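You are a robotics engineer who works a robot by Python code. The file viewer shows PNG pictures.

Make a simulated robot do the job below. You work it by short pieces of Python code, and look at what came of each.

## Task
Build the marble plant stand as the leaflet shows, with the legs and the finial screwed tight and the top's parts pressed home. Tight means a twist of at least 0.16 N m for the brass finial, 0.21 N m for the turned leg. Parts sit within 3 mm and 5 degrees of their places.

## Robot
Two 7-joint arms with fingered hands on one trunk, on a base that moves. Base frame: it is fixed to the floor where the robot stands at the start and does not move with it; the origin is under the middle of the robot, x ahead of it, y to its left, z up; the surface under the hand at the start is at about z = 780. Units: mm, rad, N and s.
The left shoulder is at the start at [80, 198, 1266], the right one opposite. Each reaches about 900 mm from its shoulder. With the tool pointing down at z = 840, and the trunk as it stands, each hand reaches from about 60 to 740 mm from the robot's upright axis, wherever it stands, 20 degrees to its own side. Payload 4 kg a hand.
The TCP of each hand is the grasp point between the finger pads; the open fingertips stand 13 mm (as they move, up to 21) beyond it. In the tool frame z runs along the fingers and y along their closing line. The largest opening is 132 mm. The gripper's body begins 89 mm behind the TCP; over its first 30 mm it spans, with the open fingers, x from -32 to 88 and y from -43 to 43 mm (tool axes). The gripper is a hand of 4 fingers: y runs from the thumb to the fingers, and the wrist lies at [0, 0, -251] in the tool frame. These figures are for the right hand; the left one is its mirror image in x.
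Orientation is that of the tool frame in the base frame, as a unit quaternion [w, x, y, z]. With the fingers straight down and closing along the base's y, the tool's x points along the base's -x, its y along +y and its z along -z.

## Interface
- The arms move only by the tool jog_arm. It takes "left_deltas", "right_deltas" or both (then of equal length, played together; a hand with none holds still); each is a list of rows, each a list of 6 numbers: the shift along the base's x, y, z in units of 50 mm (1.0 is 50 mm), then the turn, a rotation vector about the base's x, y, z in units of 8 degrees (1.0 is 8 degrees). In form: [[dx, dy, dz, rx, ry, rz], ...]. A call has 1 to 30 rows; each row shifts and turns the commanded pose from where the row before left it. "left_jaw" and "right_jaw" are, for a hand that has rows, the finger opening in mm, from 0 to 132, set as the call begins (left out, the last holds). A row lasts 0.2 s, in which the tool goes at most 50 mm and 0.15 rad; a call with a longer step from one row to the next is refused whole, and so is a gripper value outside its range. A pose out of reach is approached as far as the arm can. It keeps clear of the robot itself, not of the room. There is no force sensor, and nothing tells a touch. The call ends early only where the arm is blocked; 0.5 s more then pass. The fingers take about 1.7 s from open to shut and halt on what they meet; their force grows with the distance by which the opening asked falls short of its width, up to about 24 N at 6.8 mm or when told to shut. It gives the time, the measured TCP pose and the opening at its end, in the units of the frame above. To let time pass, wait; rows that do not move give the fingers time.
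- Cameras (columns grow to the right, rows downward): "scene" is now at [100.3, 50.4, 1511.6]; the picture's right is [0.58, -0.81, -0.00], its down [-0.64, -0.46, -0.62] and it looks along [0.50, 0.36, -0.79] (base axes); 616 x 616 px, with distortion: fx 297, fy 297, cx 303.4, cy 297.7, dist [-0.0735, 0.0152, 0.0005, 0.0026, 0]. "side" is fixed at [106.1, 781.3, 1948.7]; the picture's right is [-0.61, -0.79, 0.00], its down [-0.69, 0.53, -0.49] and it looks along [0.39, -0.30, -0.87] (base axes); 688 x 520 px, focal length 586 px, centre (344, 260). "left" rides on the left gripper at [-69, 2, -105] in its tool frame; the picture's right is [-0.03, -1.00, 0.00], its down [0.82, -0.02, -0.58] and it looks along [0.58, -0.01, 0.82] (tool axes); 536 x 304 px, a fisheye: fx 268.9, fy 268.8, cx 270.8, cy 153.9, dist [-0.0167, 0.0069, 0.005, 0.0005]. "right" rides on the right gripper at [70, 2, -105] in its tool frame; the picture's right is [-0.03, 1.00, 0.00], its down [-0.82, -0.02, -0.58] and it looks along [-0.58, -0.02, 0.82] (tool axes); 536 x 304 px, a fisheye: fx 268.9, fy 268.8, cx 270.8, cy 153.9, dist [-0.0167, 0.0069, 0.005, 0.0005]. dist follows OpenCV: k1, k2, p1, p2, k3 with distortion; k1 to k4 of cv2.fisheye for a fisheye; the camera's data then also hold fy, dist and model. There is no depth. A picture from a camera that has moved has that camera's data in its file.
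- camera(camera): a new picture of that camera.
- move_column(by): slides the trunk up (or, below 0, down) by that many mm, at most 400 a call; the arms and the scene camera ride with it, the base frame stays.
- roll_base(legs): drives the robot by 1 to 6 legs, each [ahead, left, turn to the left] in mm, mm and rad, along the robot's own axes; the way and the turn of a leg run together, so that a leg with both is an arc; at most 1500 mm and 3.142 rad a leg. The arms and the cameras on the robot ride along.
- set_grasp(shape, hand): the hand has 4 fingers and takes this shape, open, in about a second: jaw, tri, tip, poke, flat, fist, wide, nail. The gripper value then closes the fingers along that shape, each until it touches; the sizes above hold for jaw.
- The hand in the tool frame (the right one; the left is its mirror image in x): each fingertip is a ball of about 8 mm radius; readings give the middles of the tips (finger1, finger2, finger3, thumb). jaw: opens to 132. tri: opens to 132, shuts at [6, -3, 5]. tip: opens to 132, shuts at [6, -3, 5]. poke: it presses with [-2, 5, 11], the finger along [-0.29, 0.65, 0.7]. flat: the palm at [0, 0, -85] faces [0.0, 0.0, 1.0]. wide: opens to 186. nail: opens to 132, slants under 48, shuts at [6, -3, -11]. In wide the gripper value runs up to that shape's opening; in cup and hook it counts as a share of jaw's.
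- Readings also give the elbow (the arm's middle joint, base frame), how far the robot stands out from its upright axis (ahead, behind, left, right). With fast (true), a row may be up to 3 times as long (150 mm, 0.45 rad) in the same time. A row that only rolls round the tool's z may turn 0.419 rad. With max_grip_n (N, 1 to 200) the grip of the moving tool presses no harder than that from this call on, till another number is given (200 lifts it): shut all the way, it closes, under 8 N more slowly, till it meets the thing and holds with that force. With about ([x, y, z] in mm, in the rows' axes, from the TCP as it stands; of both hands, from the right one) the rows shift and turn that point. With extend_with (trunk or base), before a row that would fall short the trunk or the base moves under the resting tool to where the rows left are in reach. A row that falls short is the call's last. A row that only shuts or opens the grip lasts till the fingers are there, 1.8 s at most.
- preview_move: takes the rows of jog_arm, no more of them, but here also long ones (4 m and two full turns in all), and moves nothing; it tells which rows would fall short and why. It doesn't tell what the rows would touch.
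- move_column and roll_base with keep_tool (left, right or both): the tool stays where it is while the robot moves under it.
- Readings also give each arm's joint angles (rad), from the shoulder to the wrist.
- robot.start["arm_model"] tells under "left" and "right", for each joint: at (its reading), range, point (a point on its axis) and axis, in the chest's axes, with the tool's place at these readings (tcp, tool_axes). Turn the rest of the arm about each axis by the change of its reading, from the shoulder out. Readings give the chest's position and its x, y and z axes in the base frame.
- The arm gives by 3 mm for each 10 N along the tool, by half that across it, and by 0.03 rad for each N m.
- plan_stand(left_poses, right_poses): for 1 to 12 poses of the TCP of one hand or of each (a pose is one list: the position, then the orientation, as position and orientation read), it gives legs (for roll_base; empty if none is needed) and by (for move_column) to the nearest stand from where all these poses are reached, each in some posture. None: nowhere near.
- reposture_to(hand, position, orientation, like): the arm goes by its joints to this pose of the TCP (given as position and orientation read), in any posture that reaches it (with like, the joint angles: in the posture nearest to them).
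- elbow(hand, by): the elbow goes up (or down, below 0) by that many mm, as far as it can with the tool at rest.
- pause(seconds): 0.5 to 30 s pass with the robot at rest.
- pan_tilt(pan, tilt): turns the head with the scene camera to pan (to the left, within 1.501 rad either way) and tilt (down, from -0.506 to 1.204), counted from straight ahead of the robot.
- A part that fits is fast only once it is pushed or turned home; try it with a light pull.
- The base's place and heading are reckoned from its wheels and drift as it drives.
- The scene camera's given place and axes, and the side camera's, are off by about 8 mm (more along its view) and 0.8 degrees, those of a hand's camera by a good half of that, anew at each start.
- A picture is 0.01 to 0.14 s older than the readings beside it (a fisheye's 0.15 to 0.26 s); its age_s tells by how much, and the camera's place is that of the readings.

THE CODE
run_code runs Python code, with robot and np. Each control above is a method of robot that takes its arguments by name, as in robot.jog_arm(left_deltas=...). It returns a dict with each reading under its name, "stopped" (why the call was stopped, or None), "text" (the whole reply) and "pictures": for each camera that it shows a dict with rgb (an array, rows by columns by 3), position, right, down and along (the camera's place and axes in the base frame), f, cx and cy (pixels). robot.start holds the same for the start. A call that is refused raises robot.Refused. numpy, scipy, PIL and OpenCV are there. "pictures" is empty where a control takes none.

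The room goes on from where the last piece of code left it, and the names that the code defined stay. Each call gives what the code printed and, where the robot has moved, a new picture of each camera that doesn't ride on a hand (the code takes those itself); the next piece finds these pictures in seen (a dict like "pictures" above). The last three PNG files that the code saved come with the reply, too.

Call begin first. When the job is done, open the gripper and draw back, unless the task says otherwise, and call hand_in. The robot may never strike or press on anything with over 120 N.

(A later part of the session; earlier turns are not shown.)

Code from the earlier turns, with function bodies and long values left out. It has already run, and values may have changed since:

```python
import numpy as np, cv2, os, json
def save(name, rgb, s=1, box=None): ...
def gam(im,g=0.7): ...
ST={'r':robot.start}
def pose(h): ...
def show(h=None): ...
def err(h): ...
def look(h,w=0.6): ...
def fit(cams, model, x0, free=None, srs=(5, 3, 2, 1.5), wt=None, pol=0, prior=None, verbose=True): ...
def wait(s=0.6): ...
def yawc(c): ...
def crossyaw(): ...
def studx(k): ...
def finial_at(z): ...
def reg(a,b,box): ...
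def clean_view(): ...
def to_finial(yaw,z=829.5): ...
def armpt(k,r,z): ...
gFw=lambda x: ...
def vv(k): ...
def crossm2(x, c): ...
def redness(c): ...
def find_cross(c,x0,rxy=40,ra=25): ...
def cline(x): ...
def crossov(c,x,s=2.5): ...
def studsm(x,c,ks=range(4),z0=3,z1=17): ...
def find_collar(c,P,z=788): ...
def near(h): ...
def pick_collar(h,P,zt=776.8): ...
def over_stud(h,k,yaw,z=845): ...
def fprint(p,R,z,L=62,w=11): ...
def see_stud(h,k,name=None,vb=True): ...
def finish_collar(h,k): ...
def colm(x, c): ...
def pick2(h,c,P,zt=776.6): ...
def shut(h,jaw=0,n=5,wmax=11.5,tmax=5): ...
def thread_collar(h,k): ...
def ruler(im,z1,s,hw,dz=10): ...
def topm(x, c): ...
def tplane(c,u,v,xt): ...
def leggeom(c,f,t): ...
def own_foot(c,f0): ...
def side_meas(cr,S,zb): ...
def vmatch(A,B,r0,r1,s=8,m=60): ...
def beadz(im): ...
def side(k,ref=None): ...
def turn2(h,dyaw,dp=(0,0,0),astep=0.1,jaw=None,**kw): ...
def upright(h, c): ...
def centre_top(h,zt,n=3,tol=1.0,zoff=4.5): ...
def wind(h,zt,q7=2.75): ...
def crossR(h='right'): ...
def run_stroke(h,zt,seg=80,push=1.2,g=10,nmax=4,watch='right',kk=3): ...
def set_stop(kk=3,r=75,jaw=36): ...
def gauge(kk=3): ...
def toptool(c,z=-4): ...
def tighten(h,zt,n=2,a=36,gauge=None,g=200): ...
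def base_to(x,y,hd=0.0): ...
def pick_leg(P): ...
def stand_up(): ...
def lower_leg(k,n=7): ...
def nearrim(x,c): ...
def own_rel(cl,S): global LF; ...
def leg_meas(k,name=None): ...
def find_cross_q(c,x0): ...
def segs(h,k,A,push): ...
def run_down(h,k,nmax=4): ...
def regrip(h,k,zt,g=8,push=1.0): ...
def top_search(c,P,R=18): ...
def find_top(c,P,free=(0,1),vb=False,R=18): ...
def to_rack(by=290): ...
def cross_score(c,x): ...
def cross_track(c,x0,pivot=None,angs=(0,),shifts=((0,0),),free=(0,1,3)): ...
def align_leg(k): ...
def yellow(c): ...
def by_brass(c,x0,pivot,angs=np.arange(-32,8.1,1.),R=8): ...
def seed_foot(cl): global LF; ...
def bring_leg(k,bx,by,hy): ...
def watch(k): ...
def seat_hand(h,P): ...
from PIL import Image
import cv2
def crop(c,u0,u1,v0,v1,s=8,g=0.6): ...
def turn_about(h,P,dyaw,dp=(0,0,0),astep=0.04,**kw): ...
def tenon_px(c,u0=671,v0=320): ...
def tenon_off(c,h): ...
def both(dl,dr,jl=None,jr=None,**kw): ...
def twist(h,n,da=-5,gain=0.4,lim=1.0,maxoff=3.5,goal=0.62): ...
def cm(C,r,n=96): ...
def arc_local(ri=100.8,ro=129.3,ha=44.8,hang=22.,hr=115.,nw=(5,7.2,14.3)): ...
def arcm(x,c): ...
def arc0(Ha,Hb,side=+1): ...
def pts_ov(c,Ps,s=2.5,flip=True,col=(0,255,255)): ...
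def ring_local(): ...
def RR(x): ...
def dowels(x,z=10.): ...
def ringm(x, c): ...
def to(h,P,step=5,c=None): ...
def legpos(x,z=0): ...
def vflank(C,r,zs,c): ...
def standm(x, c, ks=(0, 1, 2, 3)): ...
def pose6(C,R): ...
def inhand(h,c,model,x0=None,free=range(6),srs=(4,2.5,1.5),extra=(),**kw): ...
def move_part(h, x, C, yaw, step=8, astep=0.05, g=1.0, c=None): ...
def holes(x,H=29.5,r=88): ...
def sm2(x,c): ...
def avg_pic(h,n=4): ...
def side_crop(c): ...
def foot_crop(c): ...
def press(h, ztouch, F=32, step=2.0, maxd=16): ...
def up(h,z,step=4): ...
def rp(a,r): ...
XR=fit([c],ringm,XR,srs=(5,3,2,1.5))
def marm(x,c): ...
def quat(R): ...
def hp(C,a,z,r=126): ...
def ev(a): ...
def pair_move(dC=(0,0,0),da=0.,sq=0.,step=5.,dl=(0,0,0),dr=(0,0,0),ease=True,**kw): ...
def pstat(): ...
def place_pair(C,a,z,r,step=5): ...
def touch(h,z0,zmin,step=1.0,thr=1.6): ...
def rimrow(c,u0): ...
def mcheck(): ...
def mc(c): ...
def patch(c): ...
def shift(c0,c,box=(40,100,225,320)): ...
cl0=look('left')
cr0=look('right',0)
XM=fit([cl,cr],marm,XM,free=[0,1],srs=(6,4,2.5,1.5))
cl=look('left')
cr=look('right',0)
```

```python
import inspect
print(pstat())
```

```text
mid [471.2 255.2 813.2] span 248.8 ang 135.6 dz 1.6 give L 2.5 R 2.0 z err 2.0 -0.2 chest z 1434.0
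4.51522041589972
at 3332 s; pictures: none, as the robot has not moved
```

```python
for h in ('left','right'):
    p,R=pose(h); print(h,np.round(p,1),'z',np.round(R[:,2],3),'x',np.round(R[:,0],3),np.round(err(h),2),ST['r'][h+'_joints'] if h+'_joints' in ST['r'] else '')
print([k for k in ST['r'].keys()])
print(ST['r']['text'])
cl=look('left'); cr=look('right',0)
save(np.vstack([gam(cl['rgb'],0.7),gam(cr['rgb'],0.7)]),'a.png') if False else None
from PIL import Image
Image.fromarray(np.vstack([cv2.resize(gam(cl['rgb'],0.7),None,fx=2,fy=2),cv2.resize(gam(cr['rgb'],0.7),None,fx=2,fy=2)])).save('a.png')
s=robot.camera(camera='scene')['pictures']['scene']; Image.fromarray(cv2.resize(s['rgb'],None,fx=1.6,fy=1.6)).save('b.png')
s=robot.camera(camera='side')['pictures']['side']; Image.fromarray(cv2.resize(s['rgb'],None,fx=1.6,fy=1.6)).save('c.png')
```

```text
left [382.4 342.2 814. ] z [ 0. -0. -1.] x [ 0.71 -0.7   0.  ] [-2.64  0.91  1.99  0.23 -0.34  0.21] 
right [560.1 168.1 812.4] z [-0. -0. -1.] x [ 0.71 -0.71  0.  ] [ 2.22 -0.58 -0.17  0.15  0.06 -0.11] 
['stopped', 'text', 'time_s', 'left_position', 'left_orientation', 'left_width', 'left_shape', 'left_fingertips', 'left_joint angles', 'left_elbow', 'right_position', 'right_orientation', 'right_width', 'right_shape', 'right_fingertips', 'right_joint angles', 'right_elbow', 'trunk travel left (down, up)', 'robot x, y, heading', 'stands out', 'chest position', 'chest axes', 'head pan, tilt', 'pictures']
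time_s: 3332.2
left_position: [382.4, 342.2, 814.0]
left_orientation: [0.0, 0.924, -0.381, 0.0]
left_width: 31.2
left_shape: jaw
left_fingertips: [[-17.8, 21.9, 4.9], [17.2, 23.2, 4.6], [18.6, -23.2, 4.8], [-18.9, -23.0, 4.4]]
left_joint angles: [-0.696, -0.066, 0.588, 0.93, 2.604, 1.747, 0.942]
left_elbow: [149.5, 535.8, 1138.1]
right_position: [560.1, 168.1, 812.4]
right_orientation: [0.002, 0.924, -0.382, 0.0]
right_width: 30.3
right_shape: jaw
right_fingertips: [[17.3, 22.8, 4.8], [-17.3, 22.0, 4.7], [-17.7, -22.9, 5.1], [19.2, -22.4, 4.6]]
right_joint angles: [0.08, 0.389, 0.293, 0.656, 2.663, 1.593, -1.337]
right_elbow: [270.0, 190.8, 1170.6]
trunk travel left (down, up): [-842.0, -2.0]
robot x, y, heading: [-4.6, 403.8, 0.002]
stands out: [640.0, 275.0, 292.0, 313.0]
chest position: [-5.8, 404.5, 1434.0]
chest axes: [[1.0, 0.0023, -0.0023], [-0.0023, 1.0, 0.0007], [0.0023, -0.0007, 1.0]]
head pan, tilt: [0.0, 0.899]
at 3333 s; pictures: scene, side, a.png, b.png, c.png
```

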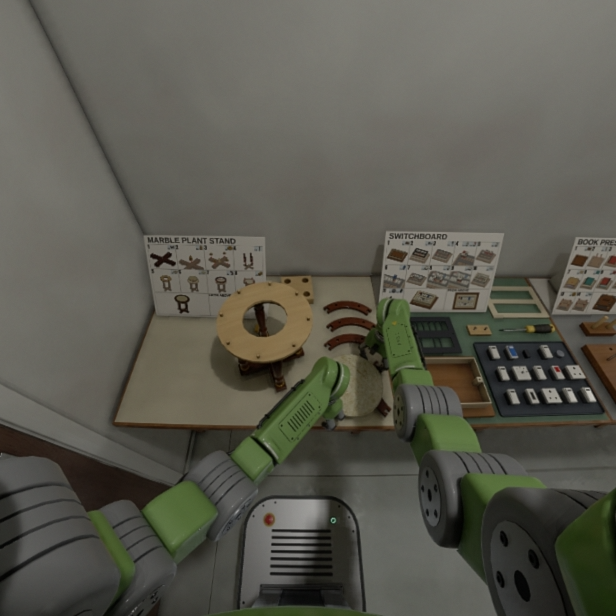

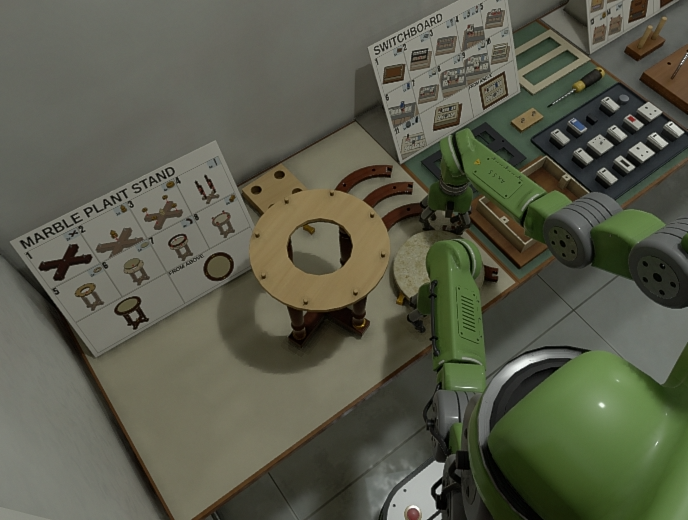

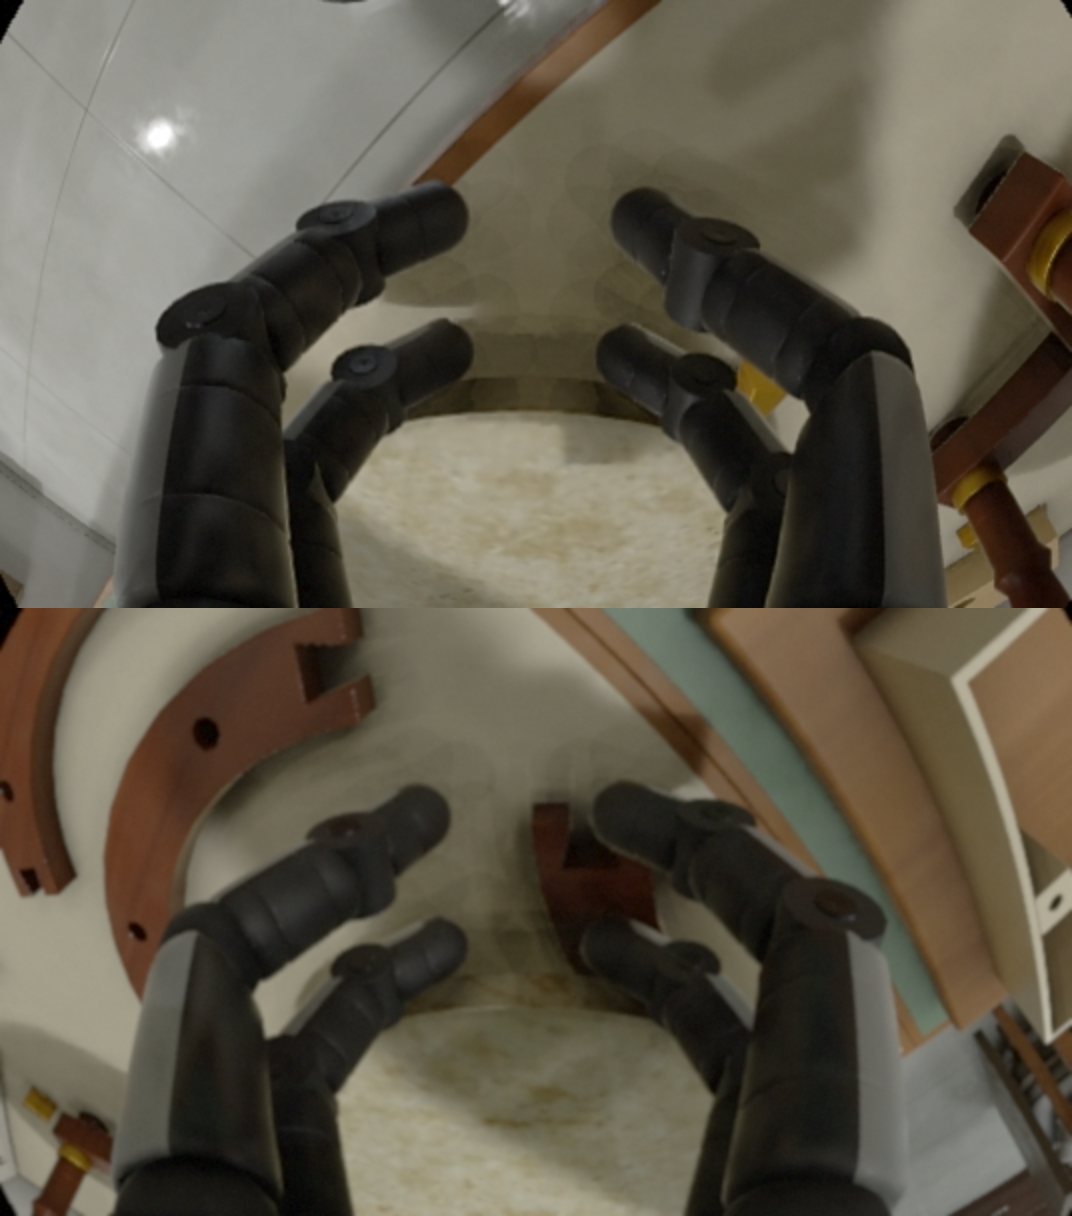

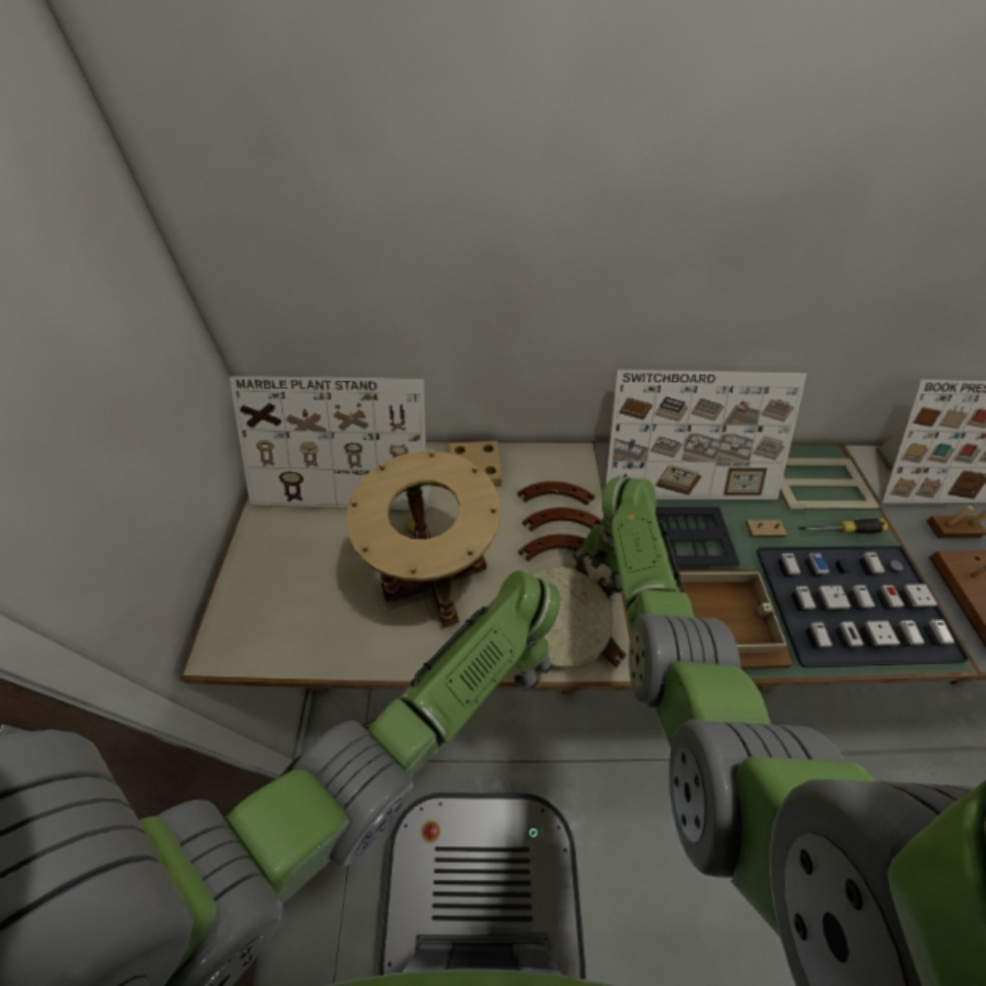

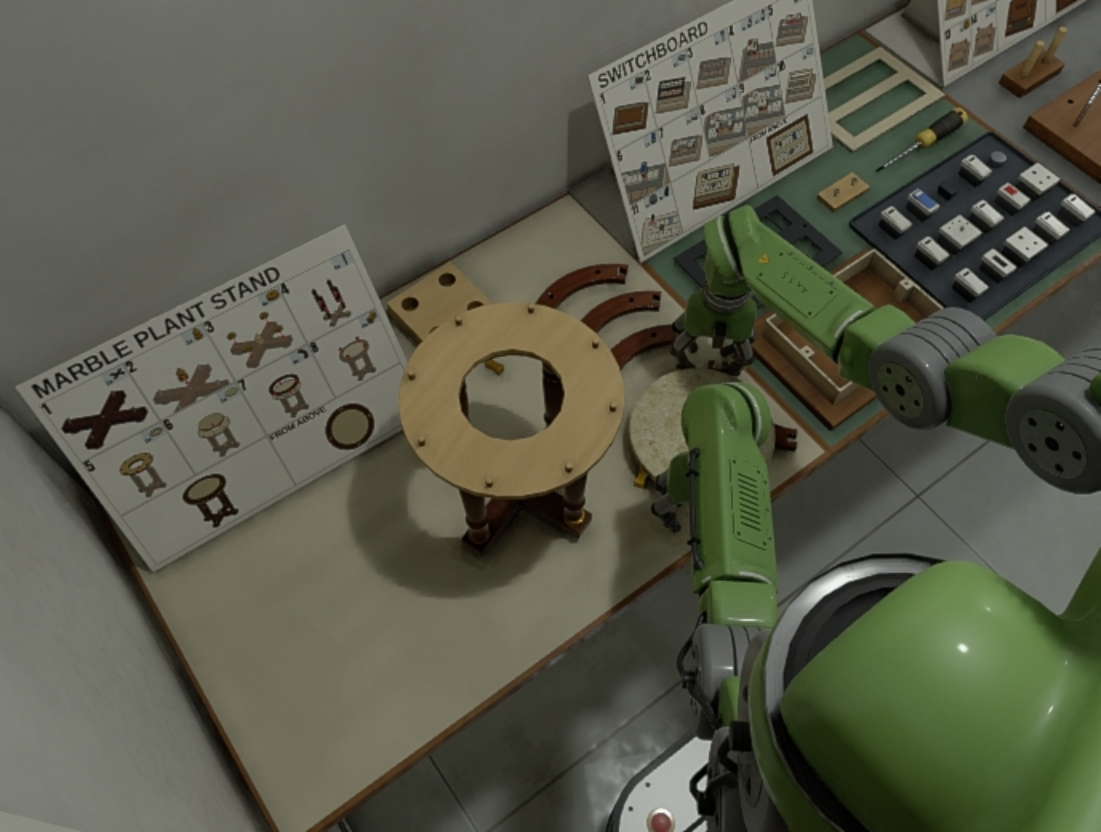

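```python
c0l,c0r=cl,cr
pair_move(dl=(0,0,-1.5),dr=(0,0,-0.3),step=0.75); wait(0.3); g=pstat()
for i in range(9):
    k=3.5/2
    ff=0 if g<6 and i<1 else 1
    pair_move(sq=3.5,step=0.75,dl=(0,0,0.34*3.0*ff),dr=(0,0,-0.19*3.0*ff)); wait(0.2); g=pstat()
    if g>15: break
cl=look('left',0.3); cr=look('right',0)
print(shift(c0l,cl),shift(c0r,cr)); print(ST['r']['left_fingertips'],ST['r']['right_fingertips'])
Image.fromarray(np.vstack([np.hstack([mc(c0l),mc(c0r)]),np.hstack([mc(cl),mc(cr)])])).save('a.png')
```

```text
mid [471.5 255.4 812.7] span 248.8 ang 135.4 dz 0.6 give L 2.6 R 2.0 z err 2.5 0.1 chest z 1434.0
mid [471.3 255.1 811.4] span 246.8 ang 135.2 dz -1.3 give L 3.2 R 2.8 z err 0.3 -0.2 chest z 1434.0
mid [471.4 255.1 811.4] span 242.3 ang 135.2 dz 0.5 give L 2.6 R 2.4 z err 0.1 -0.6 chest z 1434.0
mid [471.4 255.2 811.5] span 241.4 ang 135.1 dz 0.2 give L 4.0 R 3.6 z err -0.9 0.3 chest z 1432.0
mid [471.4 254.8 811.2] span 241.8 ang 135.5 dz 1.5 give L 5.7 R 5.8 z err -1.7 -0.2 chest z 1432.0
mid [471.6 254.8 811.1] span 241.2 ang 135.5 dz 1.6 give L 7.0 R 7.5 z err -2.7 0.3 chest z 1432.0
mid [472.4 254.  811. ] span 239.6 ang 135.4 dz 1.5 give L 6.8 R 9.5 z err -3.9 0.8 chest z 1432.0
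(-1.1, 3.3, 0.88) (-1.6, 1.4, 0.93)
[[-17.8, 21.9, 4.9], [17.8, 23.2, 4.9], [17.8, -23.4, 4.8], [-18.9, -23.0, 4.4]] [[17.3, 22.8, 4.8], [-18.2, 22.9, 5.3], [-18.5, -22.6, 4.5], [19.2, -22.4, 4.6]]
at 3345 s; pictures: scene, side, a.png
```

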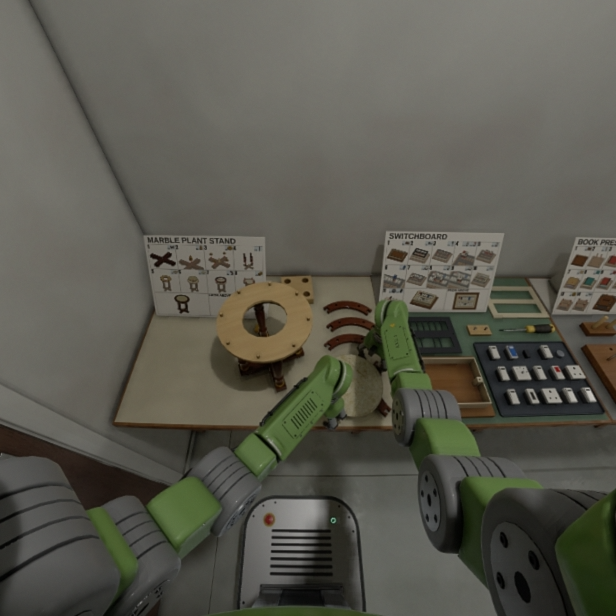

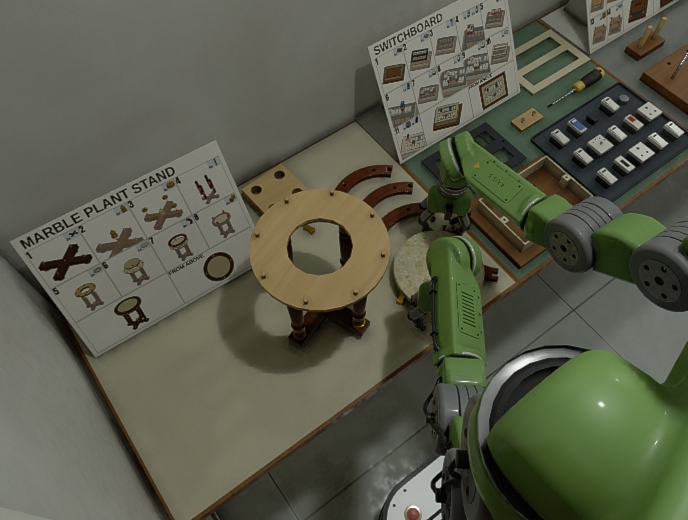

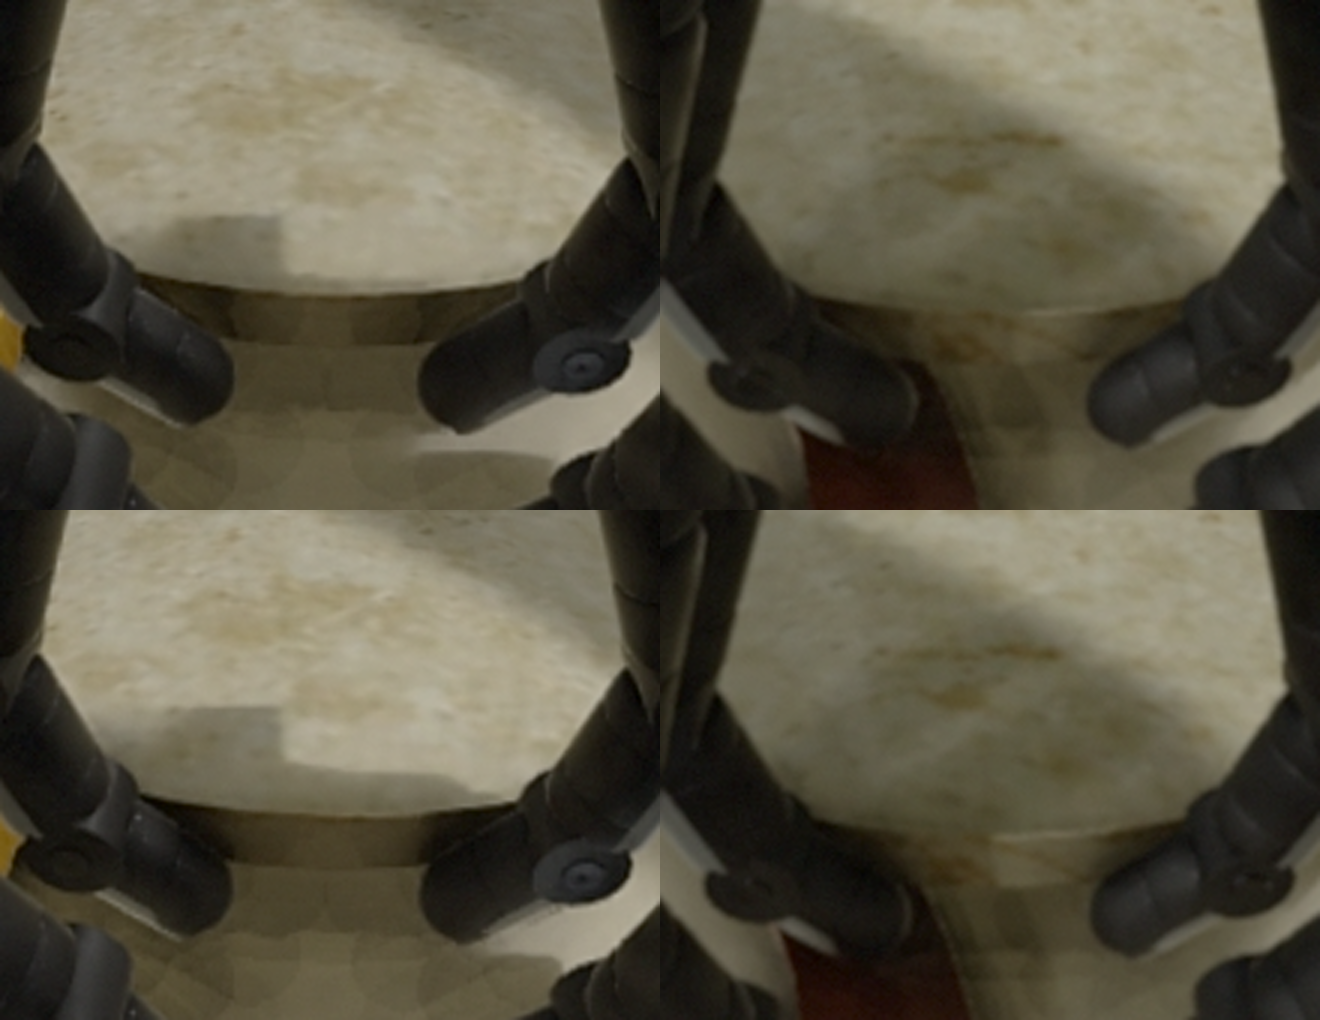

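```python
for i in range(3):
    pair_move(sq=3.3,step=0.75,dl=(0,0,0.34*2.6),dr=(0,0,-0.19*2.6)); wait(0.2); g=pstat()
    if g>21.5: break
c1l=look('left',0.3); c1r=look('right',0)
pair_move(dC=(0,0,12),step=2); g=pstat()
cl=look('left',0.3); cr=look('right',0); print(ST['r']['time_s'],shift(c1l,cl),shift(c1r,cr))
wait(4)
cl=look('left',0.); cr=look('right',0); print(ST['r']['time_s'],shift(c1l,cl),shift(c1r,cr)); pstat()
print(ST['r']['left_fingertips'],ST['r']['right_fingertips'],np.round(err('left'),1),np.round(err('right'),1))
Image.fromarray(np.vstack([np.hstack([mc(c1l),mc(c1r)]),np.hstack([mc(cl),mc(cr)])])).save('a.png')
```

```text
mid [471.7 254.3 810.8] span 240.4 ang 135.5 dz 1.9 give L 9.6 R 10.9 z err -4.7 1.0 chest z 1432.0
mid [471.  254.8 810.7] span 238.6 ang 135.3 dz 1.6 give L 11.2 R 10.8 z err -5.9 1.5 chest z 1432.0
mid [471.4 256.5 821.4] span 239.6 ang 135.0 dz 1.9 give L 12.5 R 10.4 z err -7.1 -0.0 chest z 1432.8
3351.6 (0.5, 1.0, 0.97) (-0.1, 0.7, 0.98)
3355.6 (0.8, 1.0, 0.97) (-0.1, 0.5, 0.97)
mid [471.4 256.5 821.3] span 239.6 ang 135.0 dz 1.8 give L 12.6 R 10.4 z err -7.2 -0.0 chest z 1432.8
[[-17.8, 21.9, 4.9], [18.3, 24.5, 4.6], [18.2, -23.3, 5.9], [-18.9, -23.0, 4.4]] [[17.3, 22.8, 4.8], [-18.1, 22.9, 4.2], [-17.7, -22.3, 4.6], [19.2, -22.4, 4.6]] [-8.1  9.7 -7.2  1.1  0.8  0.3] [ 8.1 -6.6 -0.  -0.5 -0.8 -0.1]
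at 3356 s; pictures: scene, side, a.png
```

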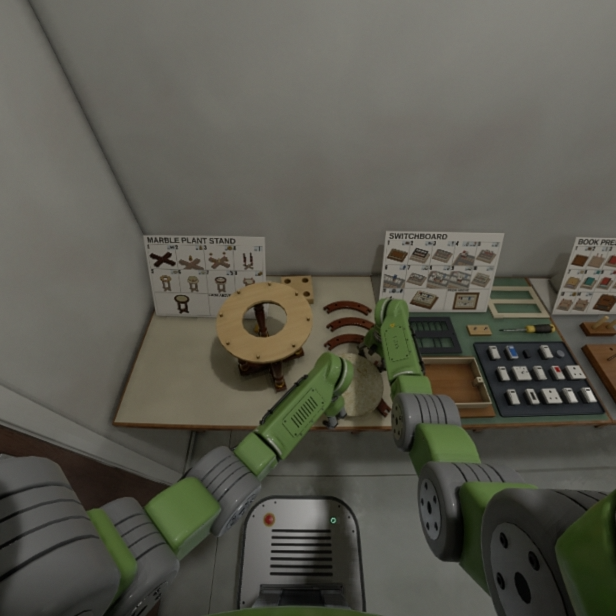

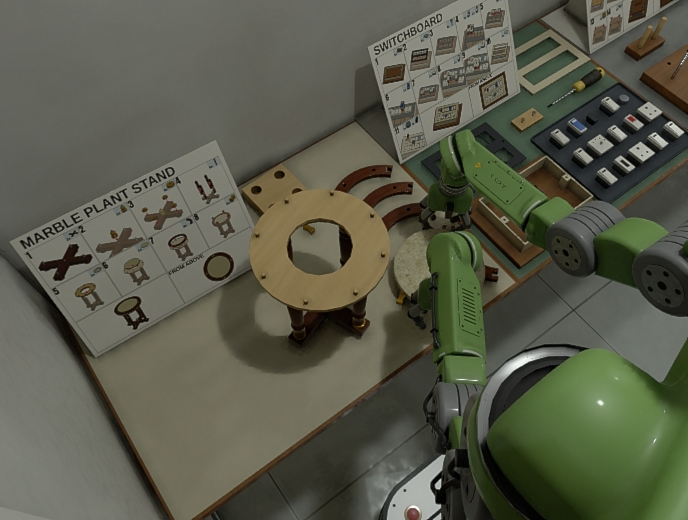

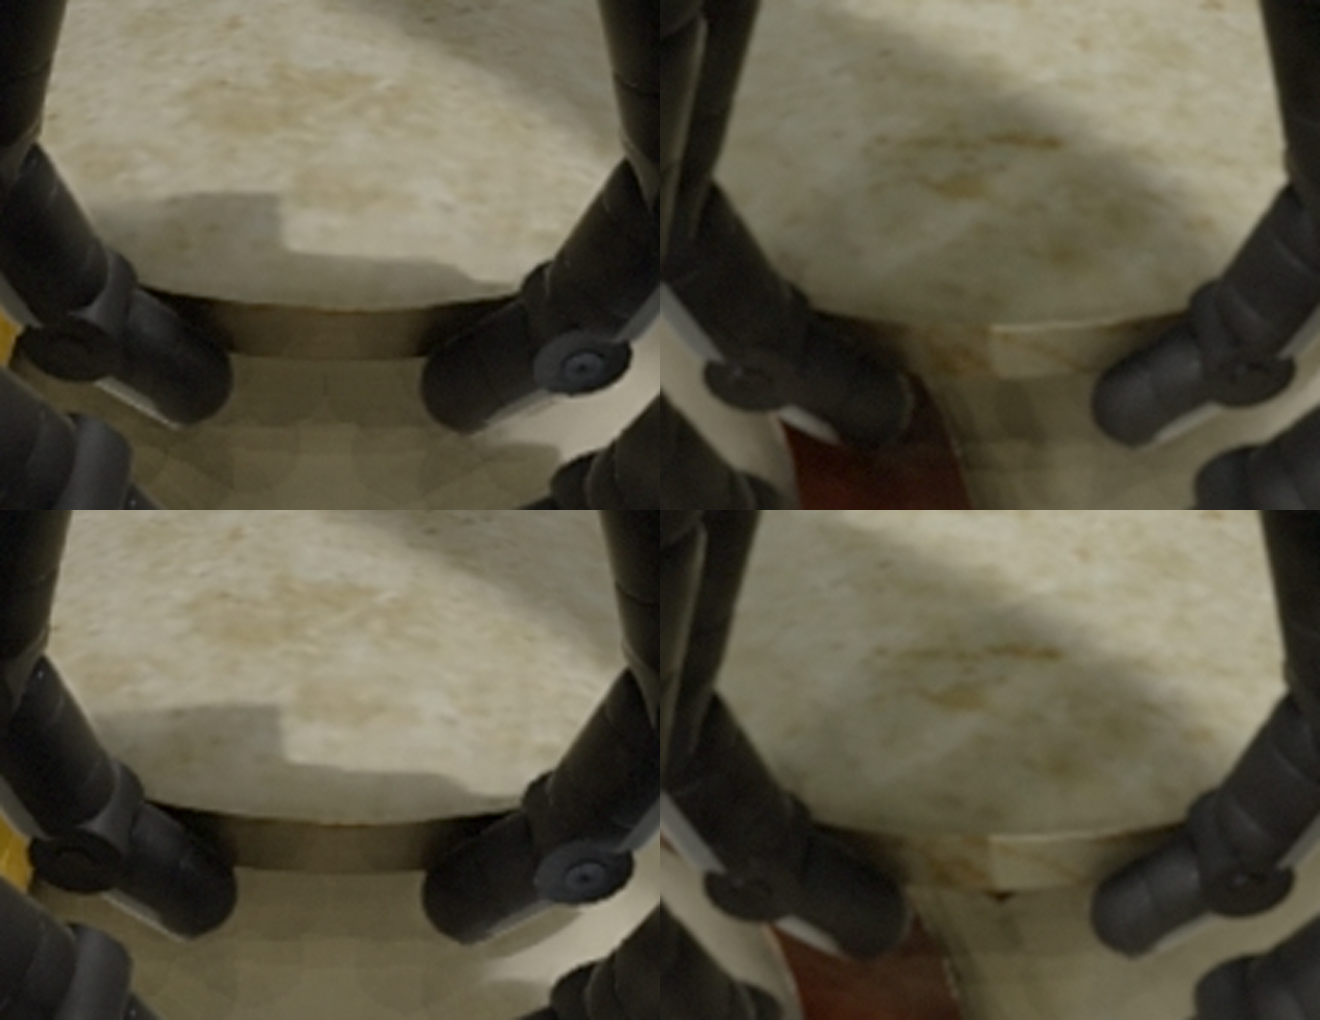

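```python
def chk(w=0.25):
    g=pstat(); cl=look('left',w); cr=look('right',0); a,b=shift(c1l,cl),shift(c1r,cr); print('   t',ST['r']['time_s'],a,b); return g,a,b,cl,cr
pair_move(dC=(1.3,-9,40),step=5); g,a,b,cl,cr=chk()
if max(a[1],b[1])<4:
    pair_move(dC=(1.3,-9,50),step=6); g,a,b,cl,cr=chk()
Image.fromarray(np.vstack([np.hstack([mc(c1l),mc(c1r)]),np.hstack([mc(cl),mc(cr)])])).save('a.png')
```

```text
mid [472.4 245.8 861.6] span 240.0 ang 134.9 dz 3.1 give L 11.8 R 11.5 z err -6.2 -0.3 chest z 1432.8
   t 3358.8 (0.1, 1.0, 0.94) (-0.9, 0.3, 0.98)
mid [472.8 236.  911. ] span 239.0 ang 135.3 dz -0.4 give L 11.3 R 11.0 z err -8.6 0.8 chest z 1432.8
   t 3362.0 (0.2, 0.8, 0.92) (-0.2, 0.3, 0.97)
at 3362 s; pictures: scene, side, a.png
```

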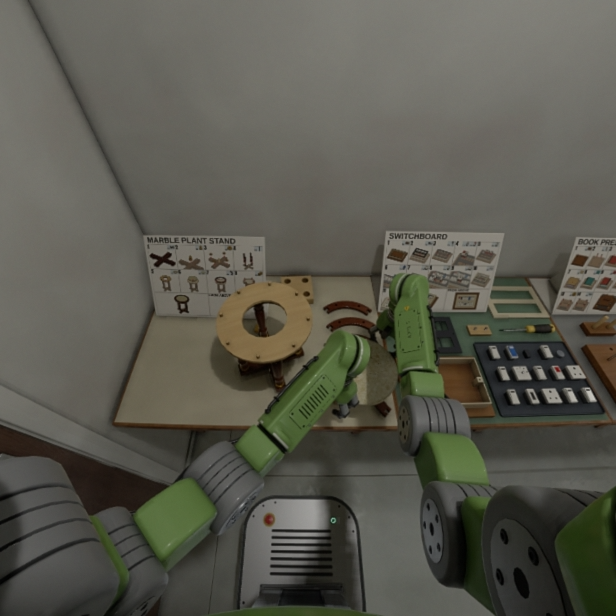

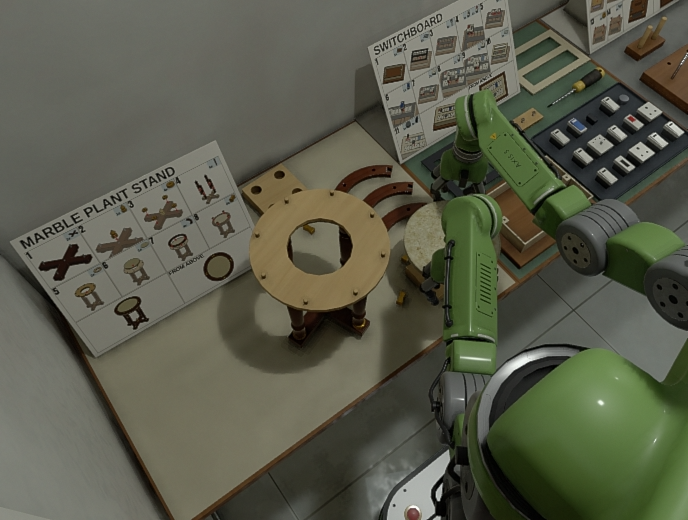

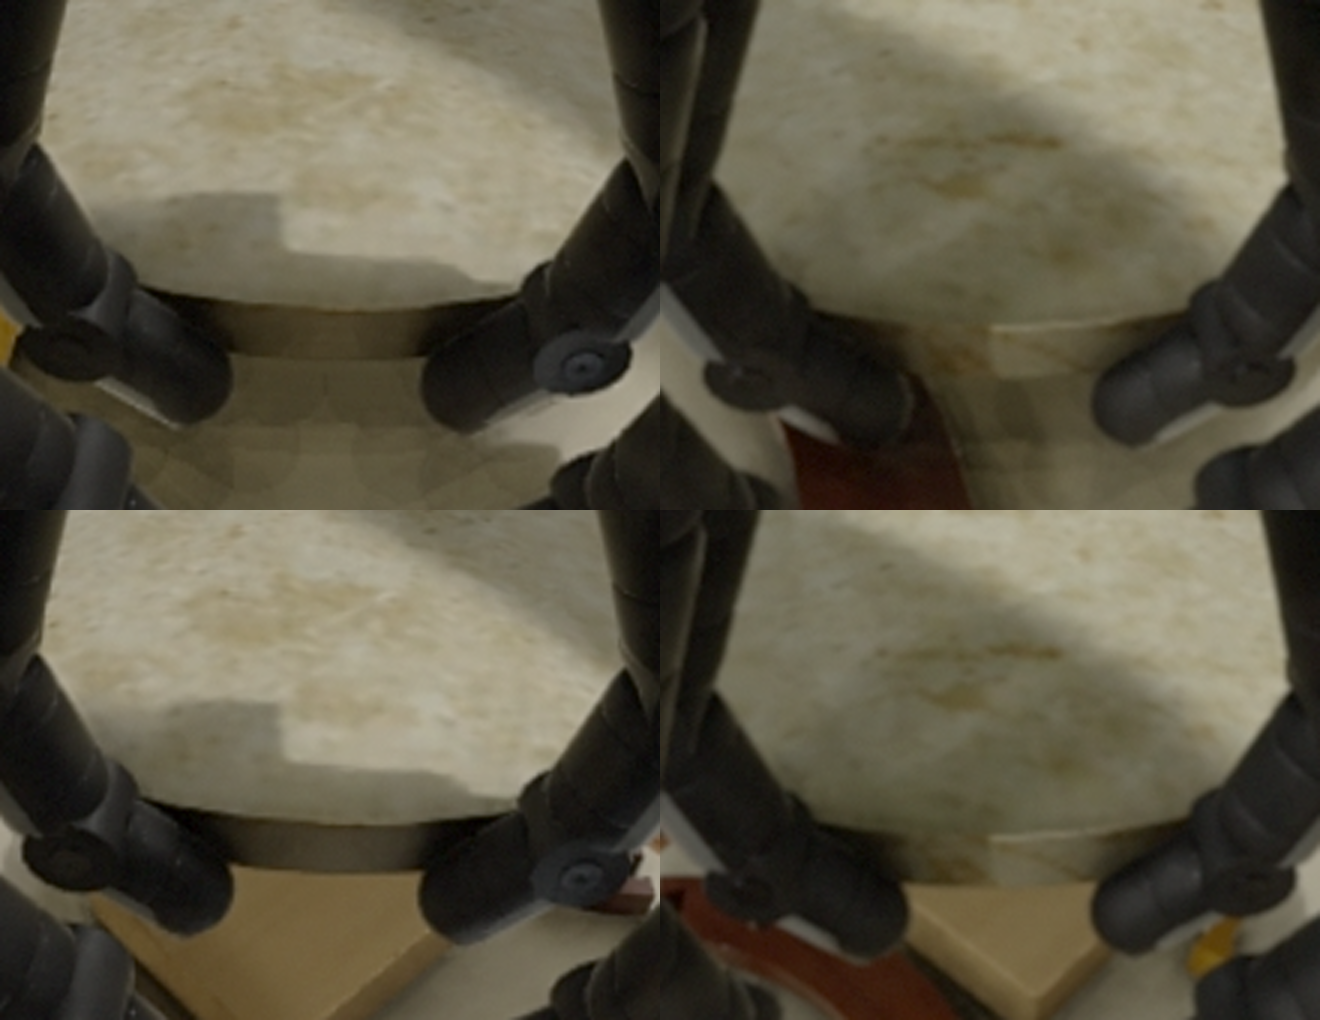

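```python
for i in range(3):
    pair_move(dC=(0.5,0.5,55),step=6); g,a,b,cl,cr=chk()
    if max(a[1],b[1])>4 or min(a[2],b[2])<0.7: break
print(np.round(err('left'),1),np.round(err('right'),1))
Image.fromarray(np.vstack([np.hstack([mc(c1l),mc(c1r)]),np.hstack([mc(cl),mc(cr)])])).save('a.png')
```

```text
mid [473.  236.8 965. ] span 237.8 ang 134.9 dz 1.8 give L 11.2 R 9.9 z err -8.5 -1.3 chest z 1432.8
   t 3365.3 (0.0, 1.3, 0.93) (-0.2, 0.5, 0.96)
mid [ 474.   233.8 1020.8] span 237.0 ang 134.8 dz 3.4 give L 8.0 R 12.3 z err -6.9 -1.3 chest z 1432.8
   t 3368.7 (0.8, 1.7, 0.91) (-0.8, 1.0, 0.97)
mid [ 473.3  234.4 1075.6] span 237.2 ang 134.7 dz 3.5 give L 9.0 R 11.6 z err -7.1 -1.6 chest z 1432.8
   t 3372.0 (0.9, 1.9, 0.91) (-0.2, 0.6, 0.95)
[-9.4  4.  -7.3  0.8  0.8 -0. ] [  5.6 -12.2  -1.4  -0.9  -0.7  -0.5]
at 3372 s; pictures: scene, side, a.png
```

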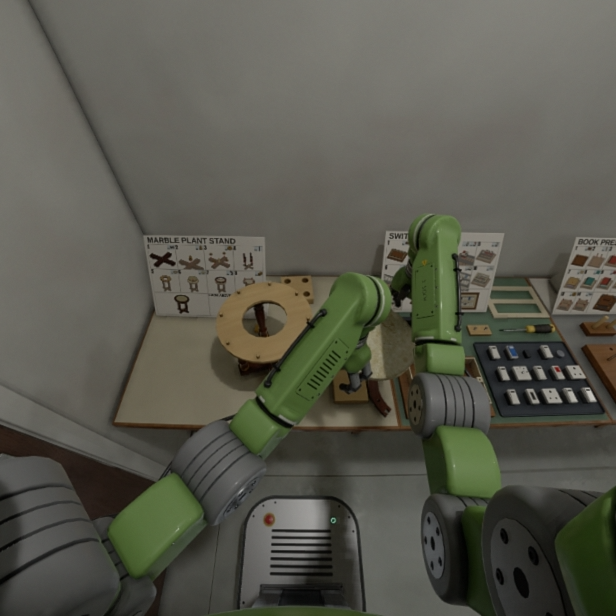

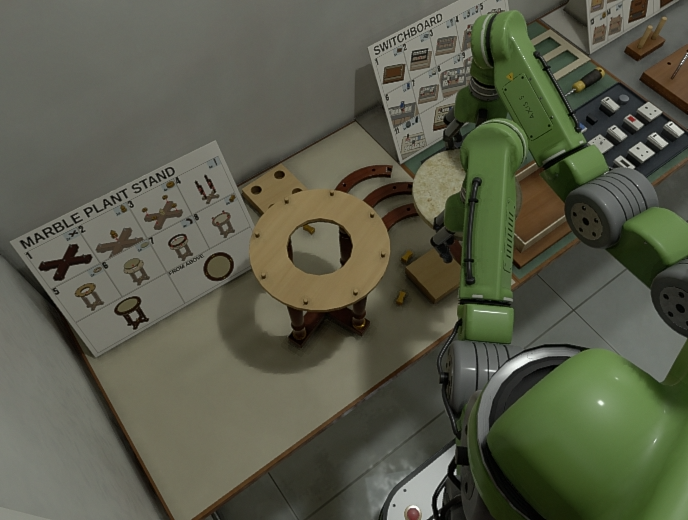

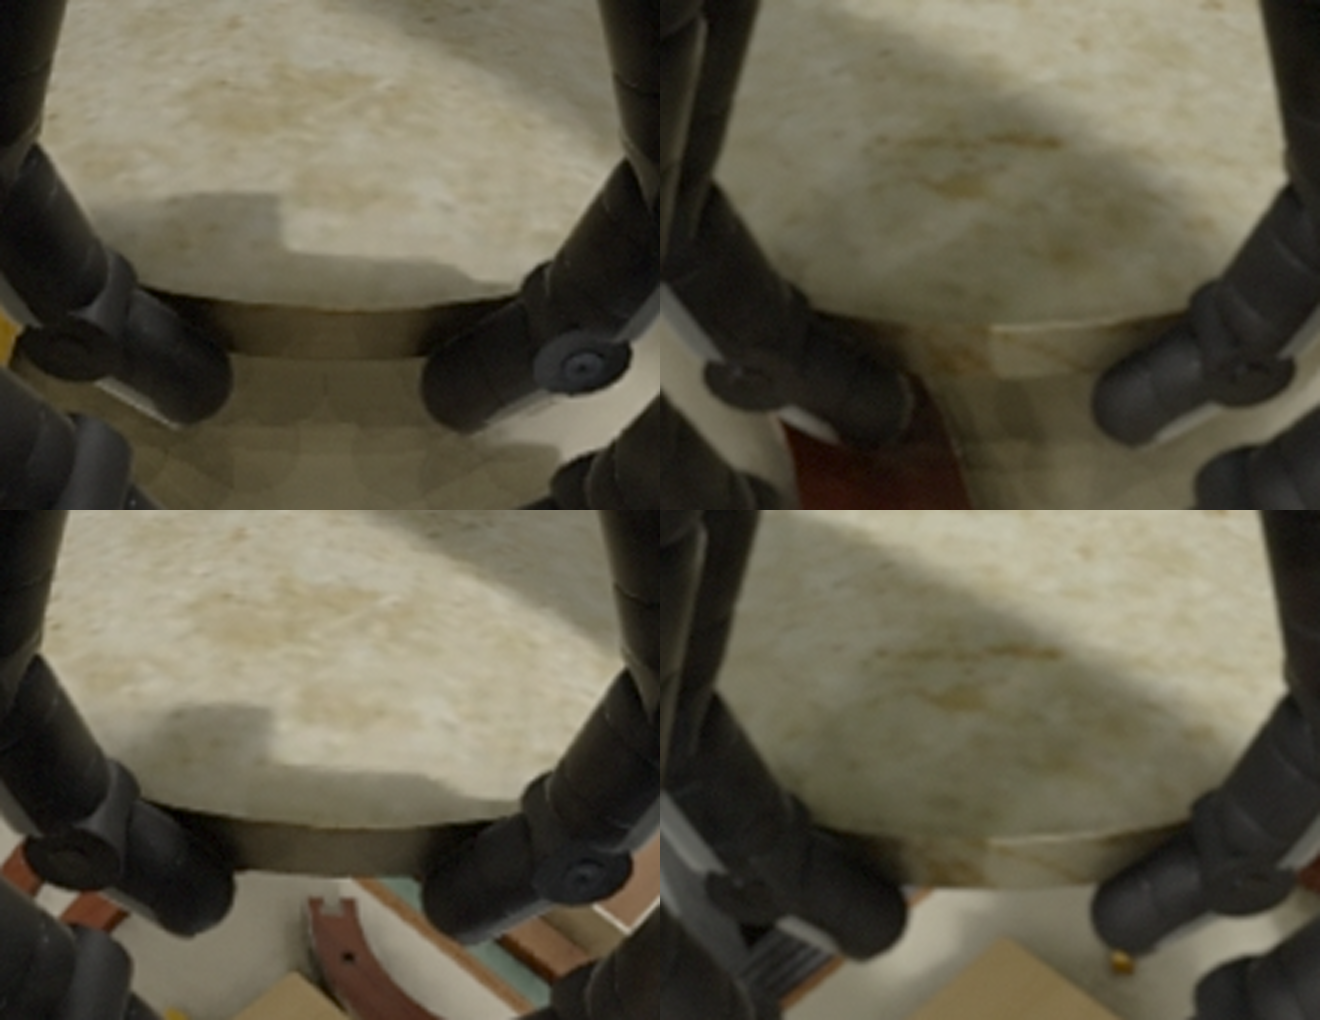

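```python
pair_move(dl=(0,0,0),dr=(0,0,3),step=1.5)
for i in range(5):
    pl,pr=pose('left')[0],pose('right')[0]; m=(pl+pr)/2; ax=pl-pr; an=np.degrees(np.arctan2(ax[1],ax[0]))
    k=1/(5-i); d=(np.array([XR[0],XR[1],0])-[m[0],m[1],0])*k
    pair_move(dC=d,da=(110.3-an)*k,step=6,dl=(0,0,np.clip(1077-pl[2],-3,3)),dr=(0,0,np.clip(1077-pr[2],-3,3))); g,a,b,cl,cr=chk()
    if max(a[1],b[1])>5 or min(a[2],b[2])<0.7 or min(pose('left')[0][2],pose('right')[0][2])<1071: break
print(np.round(err('left'),1),np.round(err('right'),1))
Image.fromarray(np.vstack([np.hstack([mc(c1l),mc(c1r)]),np.hstack([mc(cl),mc(cr)])])).save('a.png')
Image.fromarray(np.vstack([cv2.resize(gam(cl['rgb'],0.7),None,fx=2,fy=2),cv2.resize(gam(cr['rgb'],0.7),None,fx=2,fy=2)])).save('b.png')
```

```text
mid [ 490.4  289.5 1075.5] span 238.7 ang 129.4 dz 0.2 give L 10.4 R 11.7 z err -8.9 -2.8 chest z 1432.8
   t 3376.4 (0.9, 2.3, 0.89) (-0.1, 1.3, 0.93)
mid [ 508.8  342.  1077.3] span 236.9 ang 124.9 dz 1.6 give L 7.8 R 12.4 z err -7.8 -3.2 chest z 1432.0
   t 3380.2 (0.9, 2.7, 0.94) (-0.7, 1.0, 0.91)
mid [ 525.2  397.  1076.6] span 239.5 ang 120.2 dz 1.3 give L 10.3 R 12.6 z err -7.6 -4.1 chest z 1429.2
   t 3383.9 (-0.2, 3.1, 0.9) (-0.1, 0.6, 0.89)
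mid [ 542.6  451.2 1077.5] span 239.9 ang 114.9 dz 5.8 give L 11.3 R 12.0 z err -4.3 -6.7 chest z 1429.2
   t 3387.6 (0.6, 2.8, 0.92) (-0.8, 0.7, 0.9)
mid [ 559.   502.4 1076.1] span 239.0 ang 111.6 dz -3.0 give L 10.6 R 11.8 z err -7.2 -5.8 chest z 1429.7
   t 3391.0 (-0.1, 3.8, 0.9) (-1.0, 1.8, 0.89)
[-5.3  9.  -7.2  0.9  0.2  0.6] [  6.1 -10.6  -5.8  -1.   -0.5  -0.2]
at 3391 s; pictures: scene, side, a.png, b.png
```

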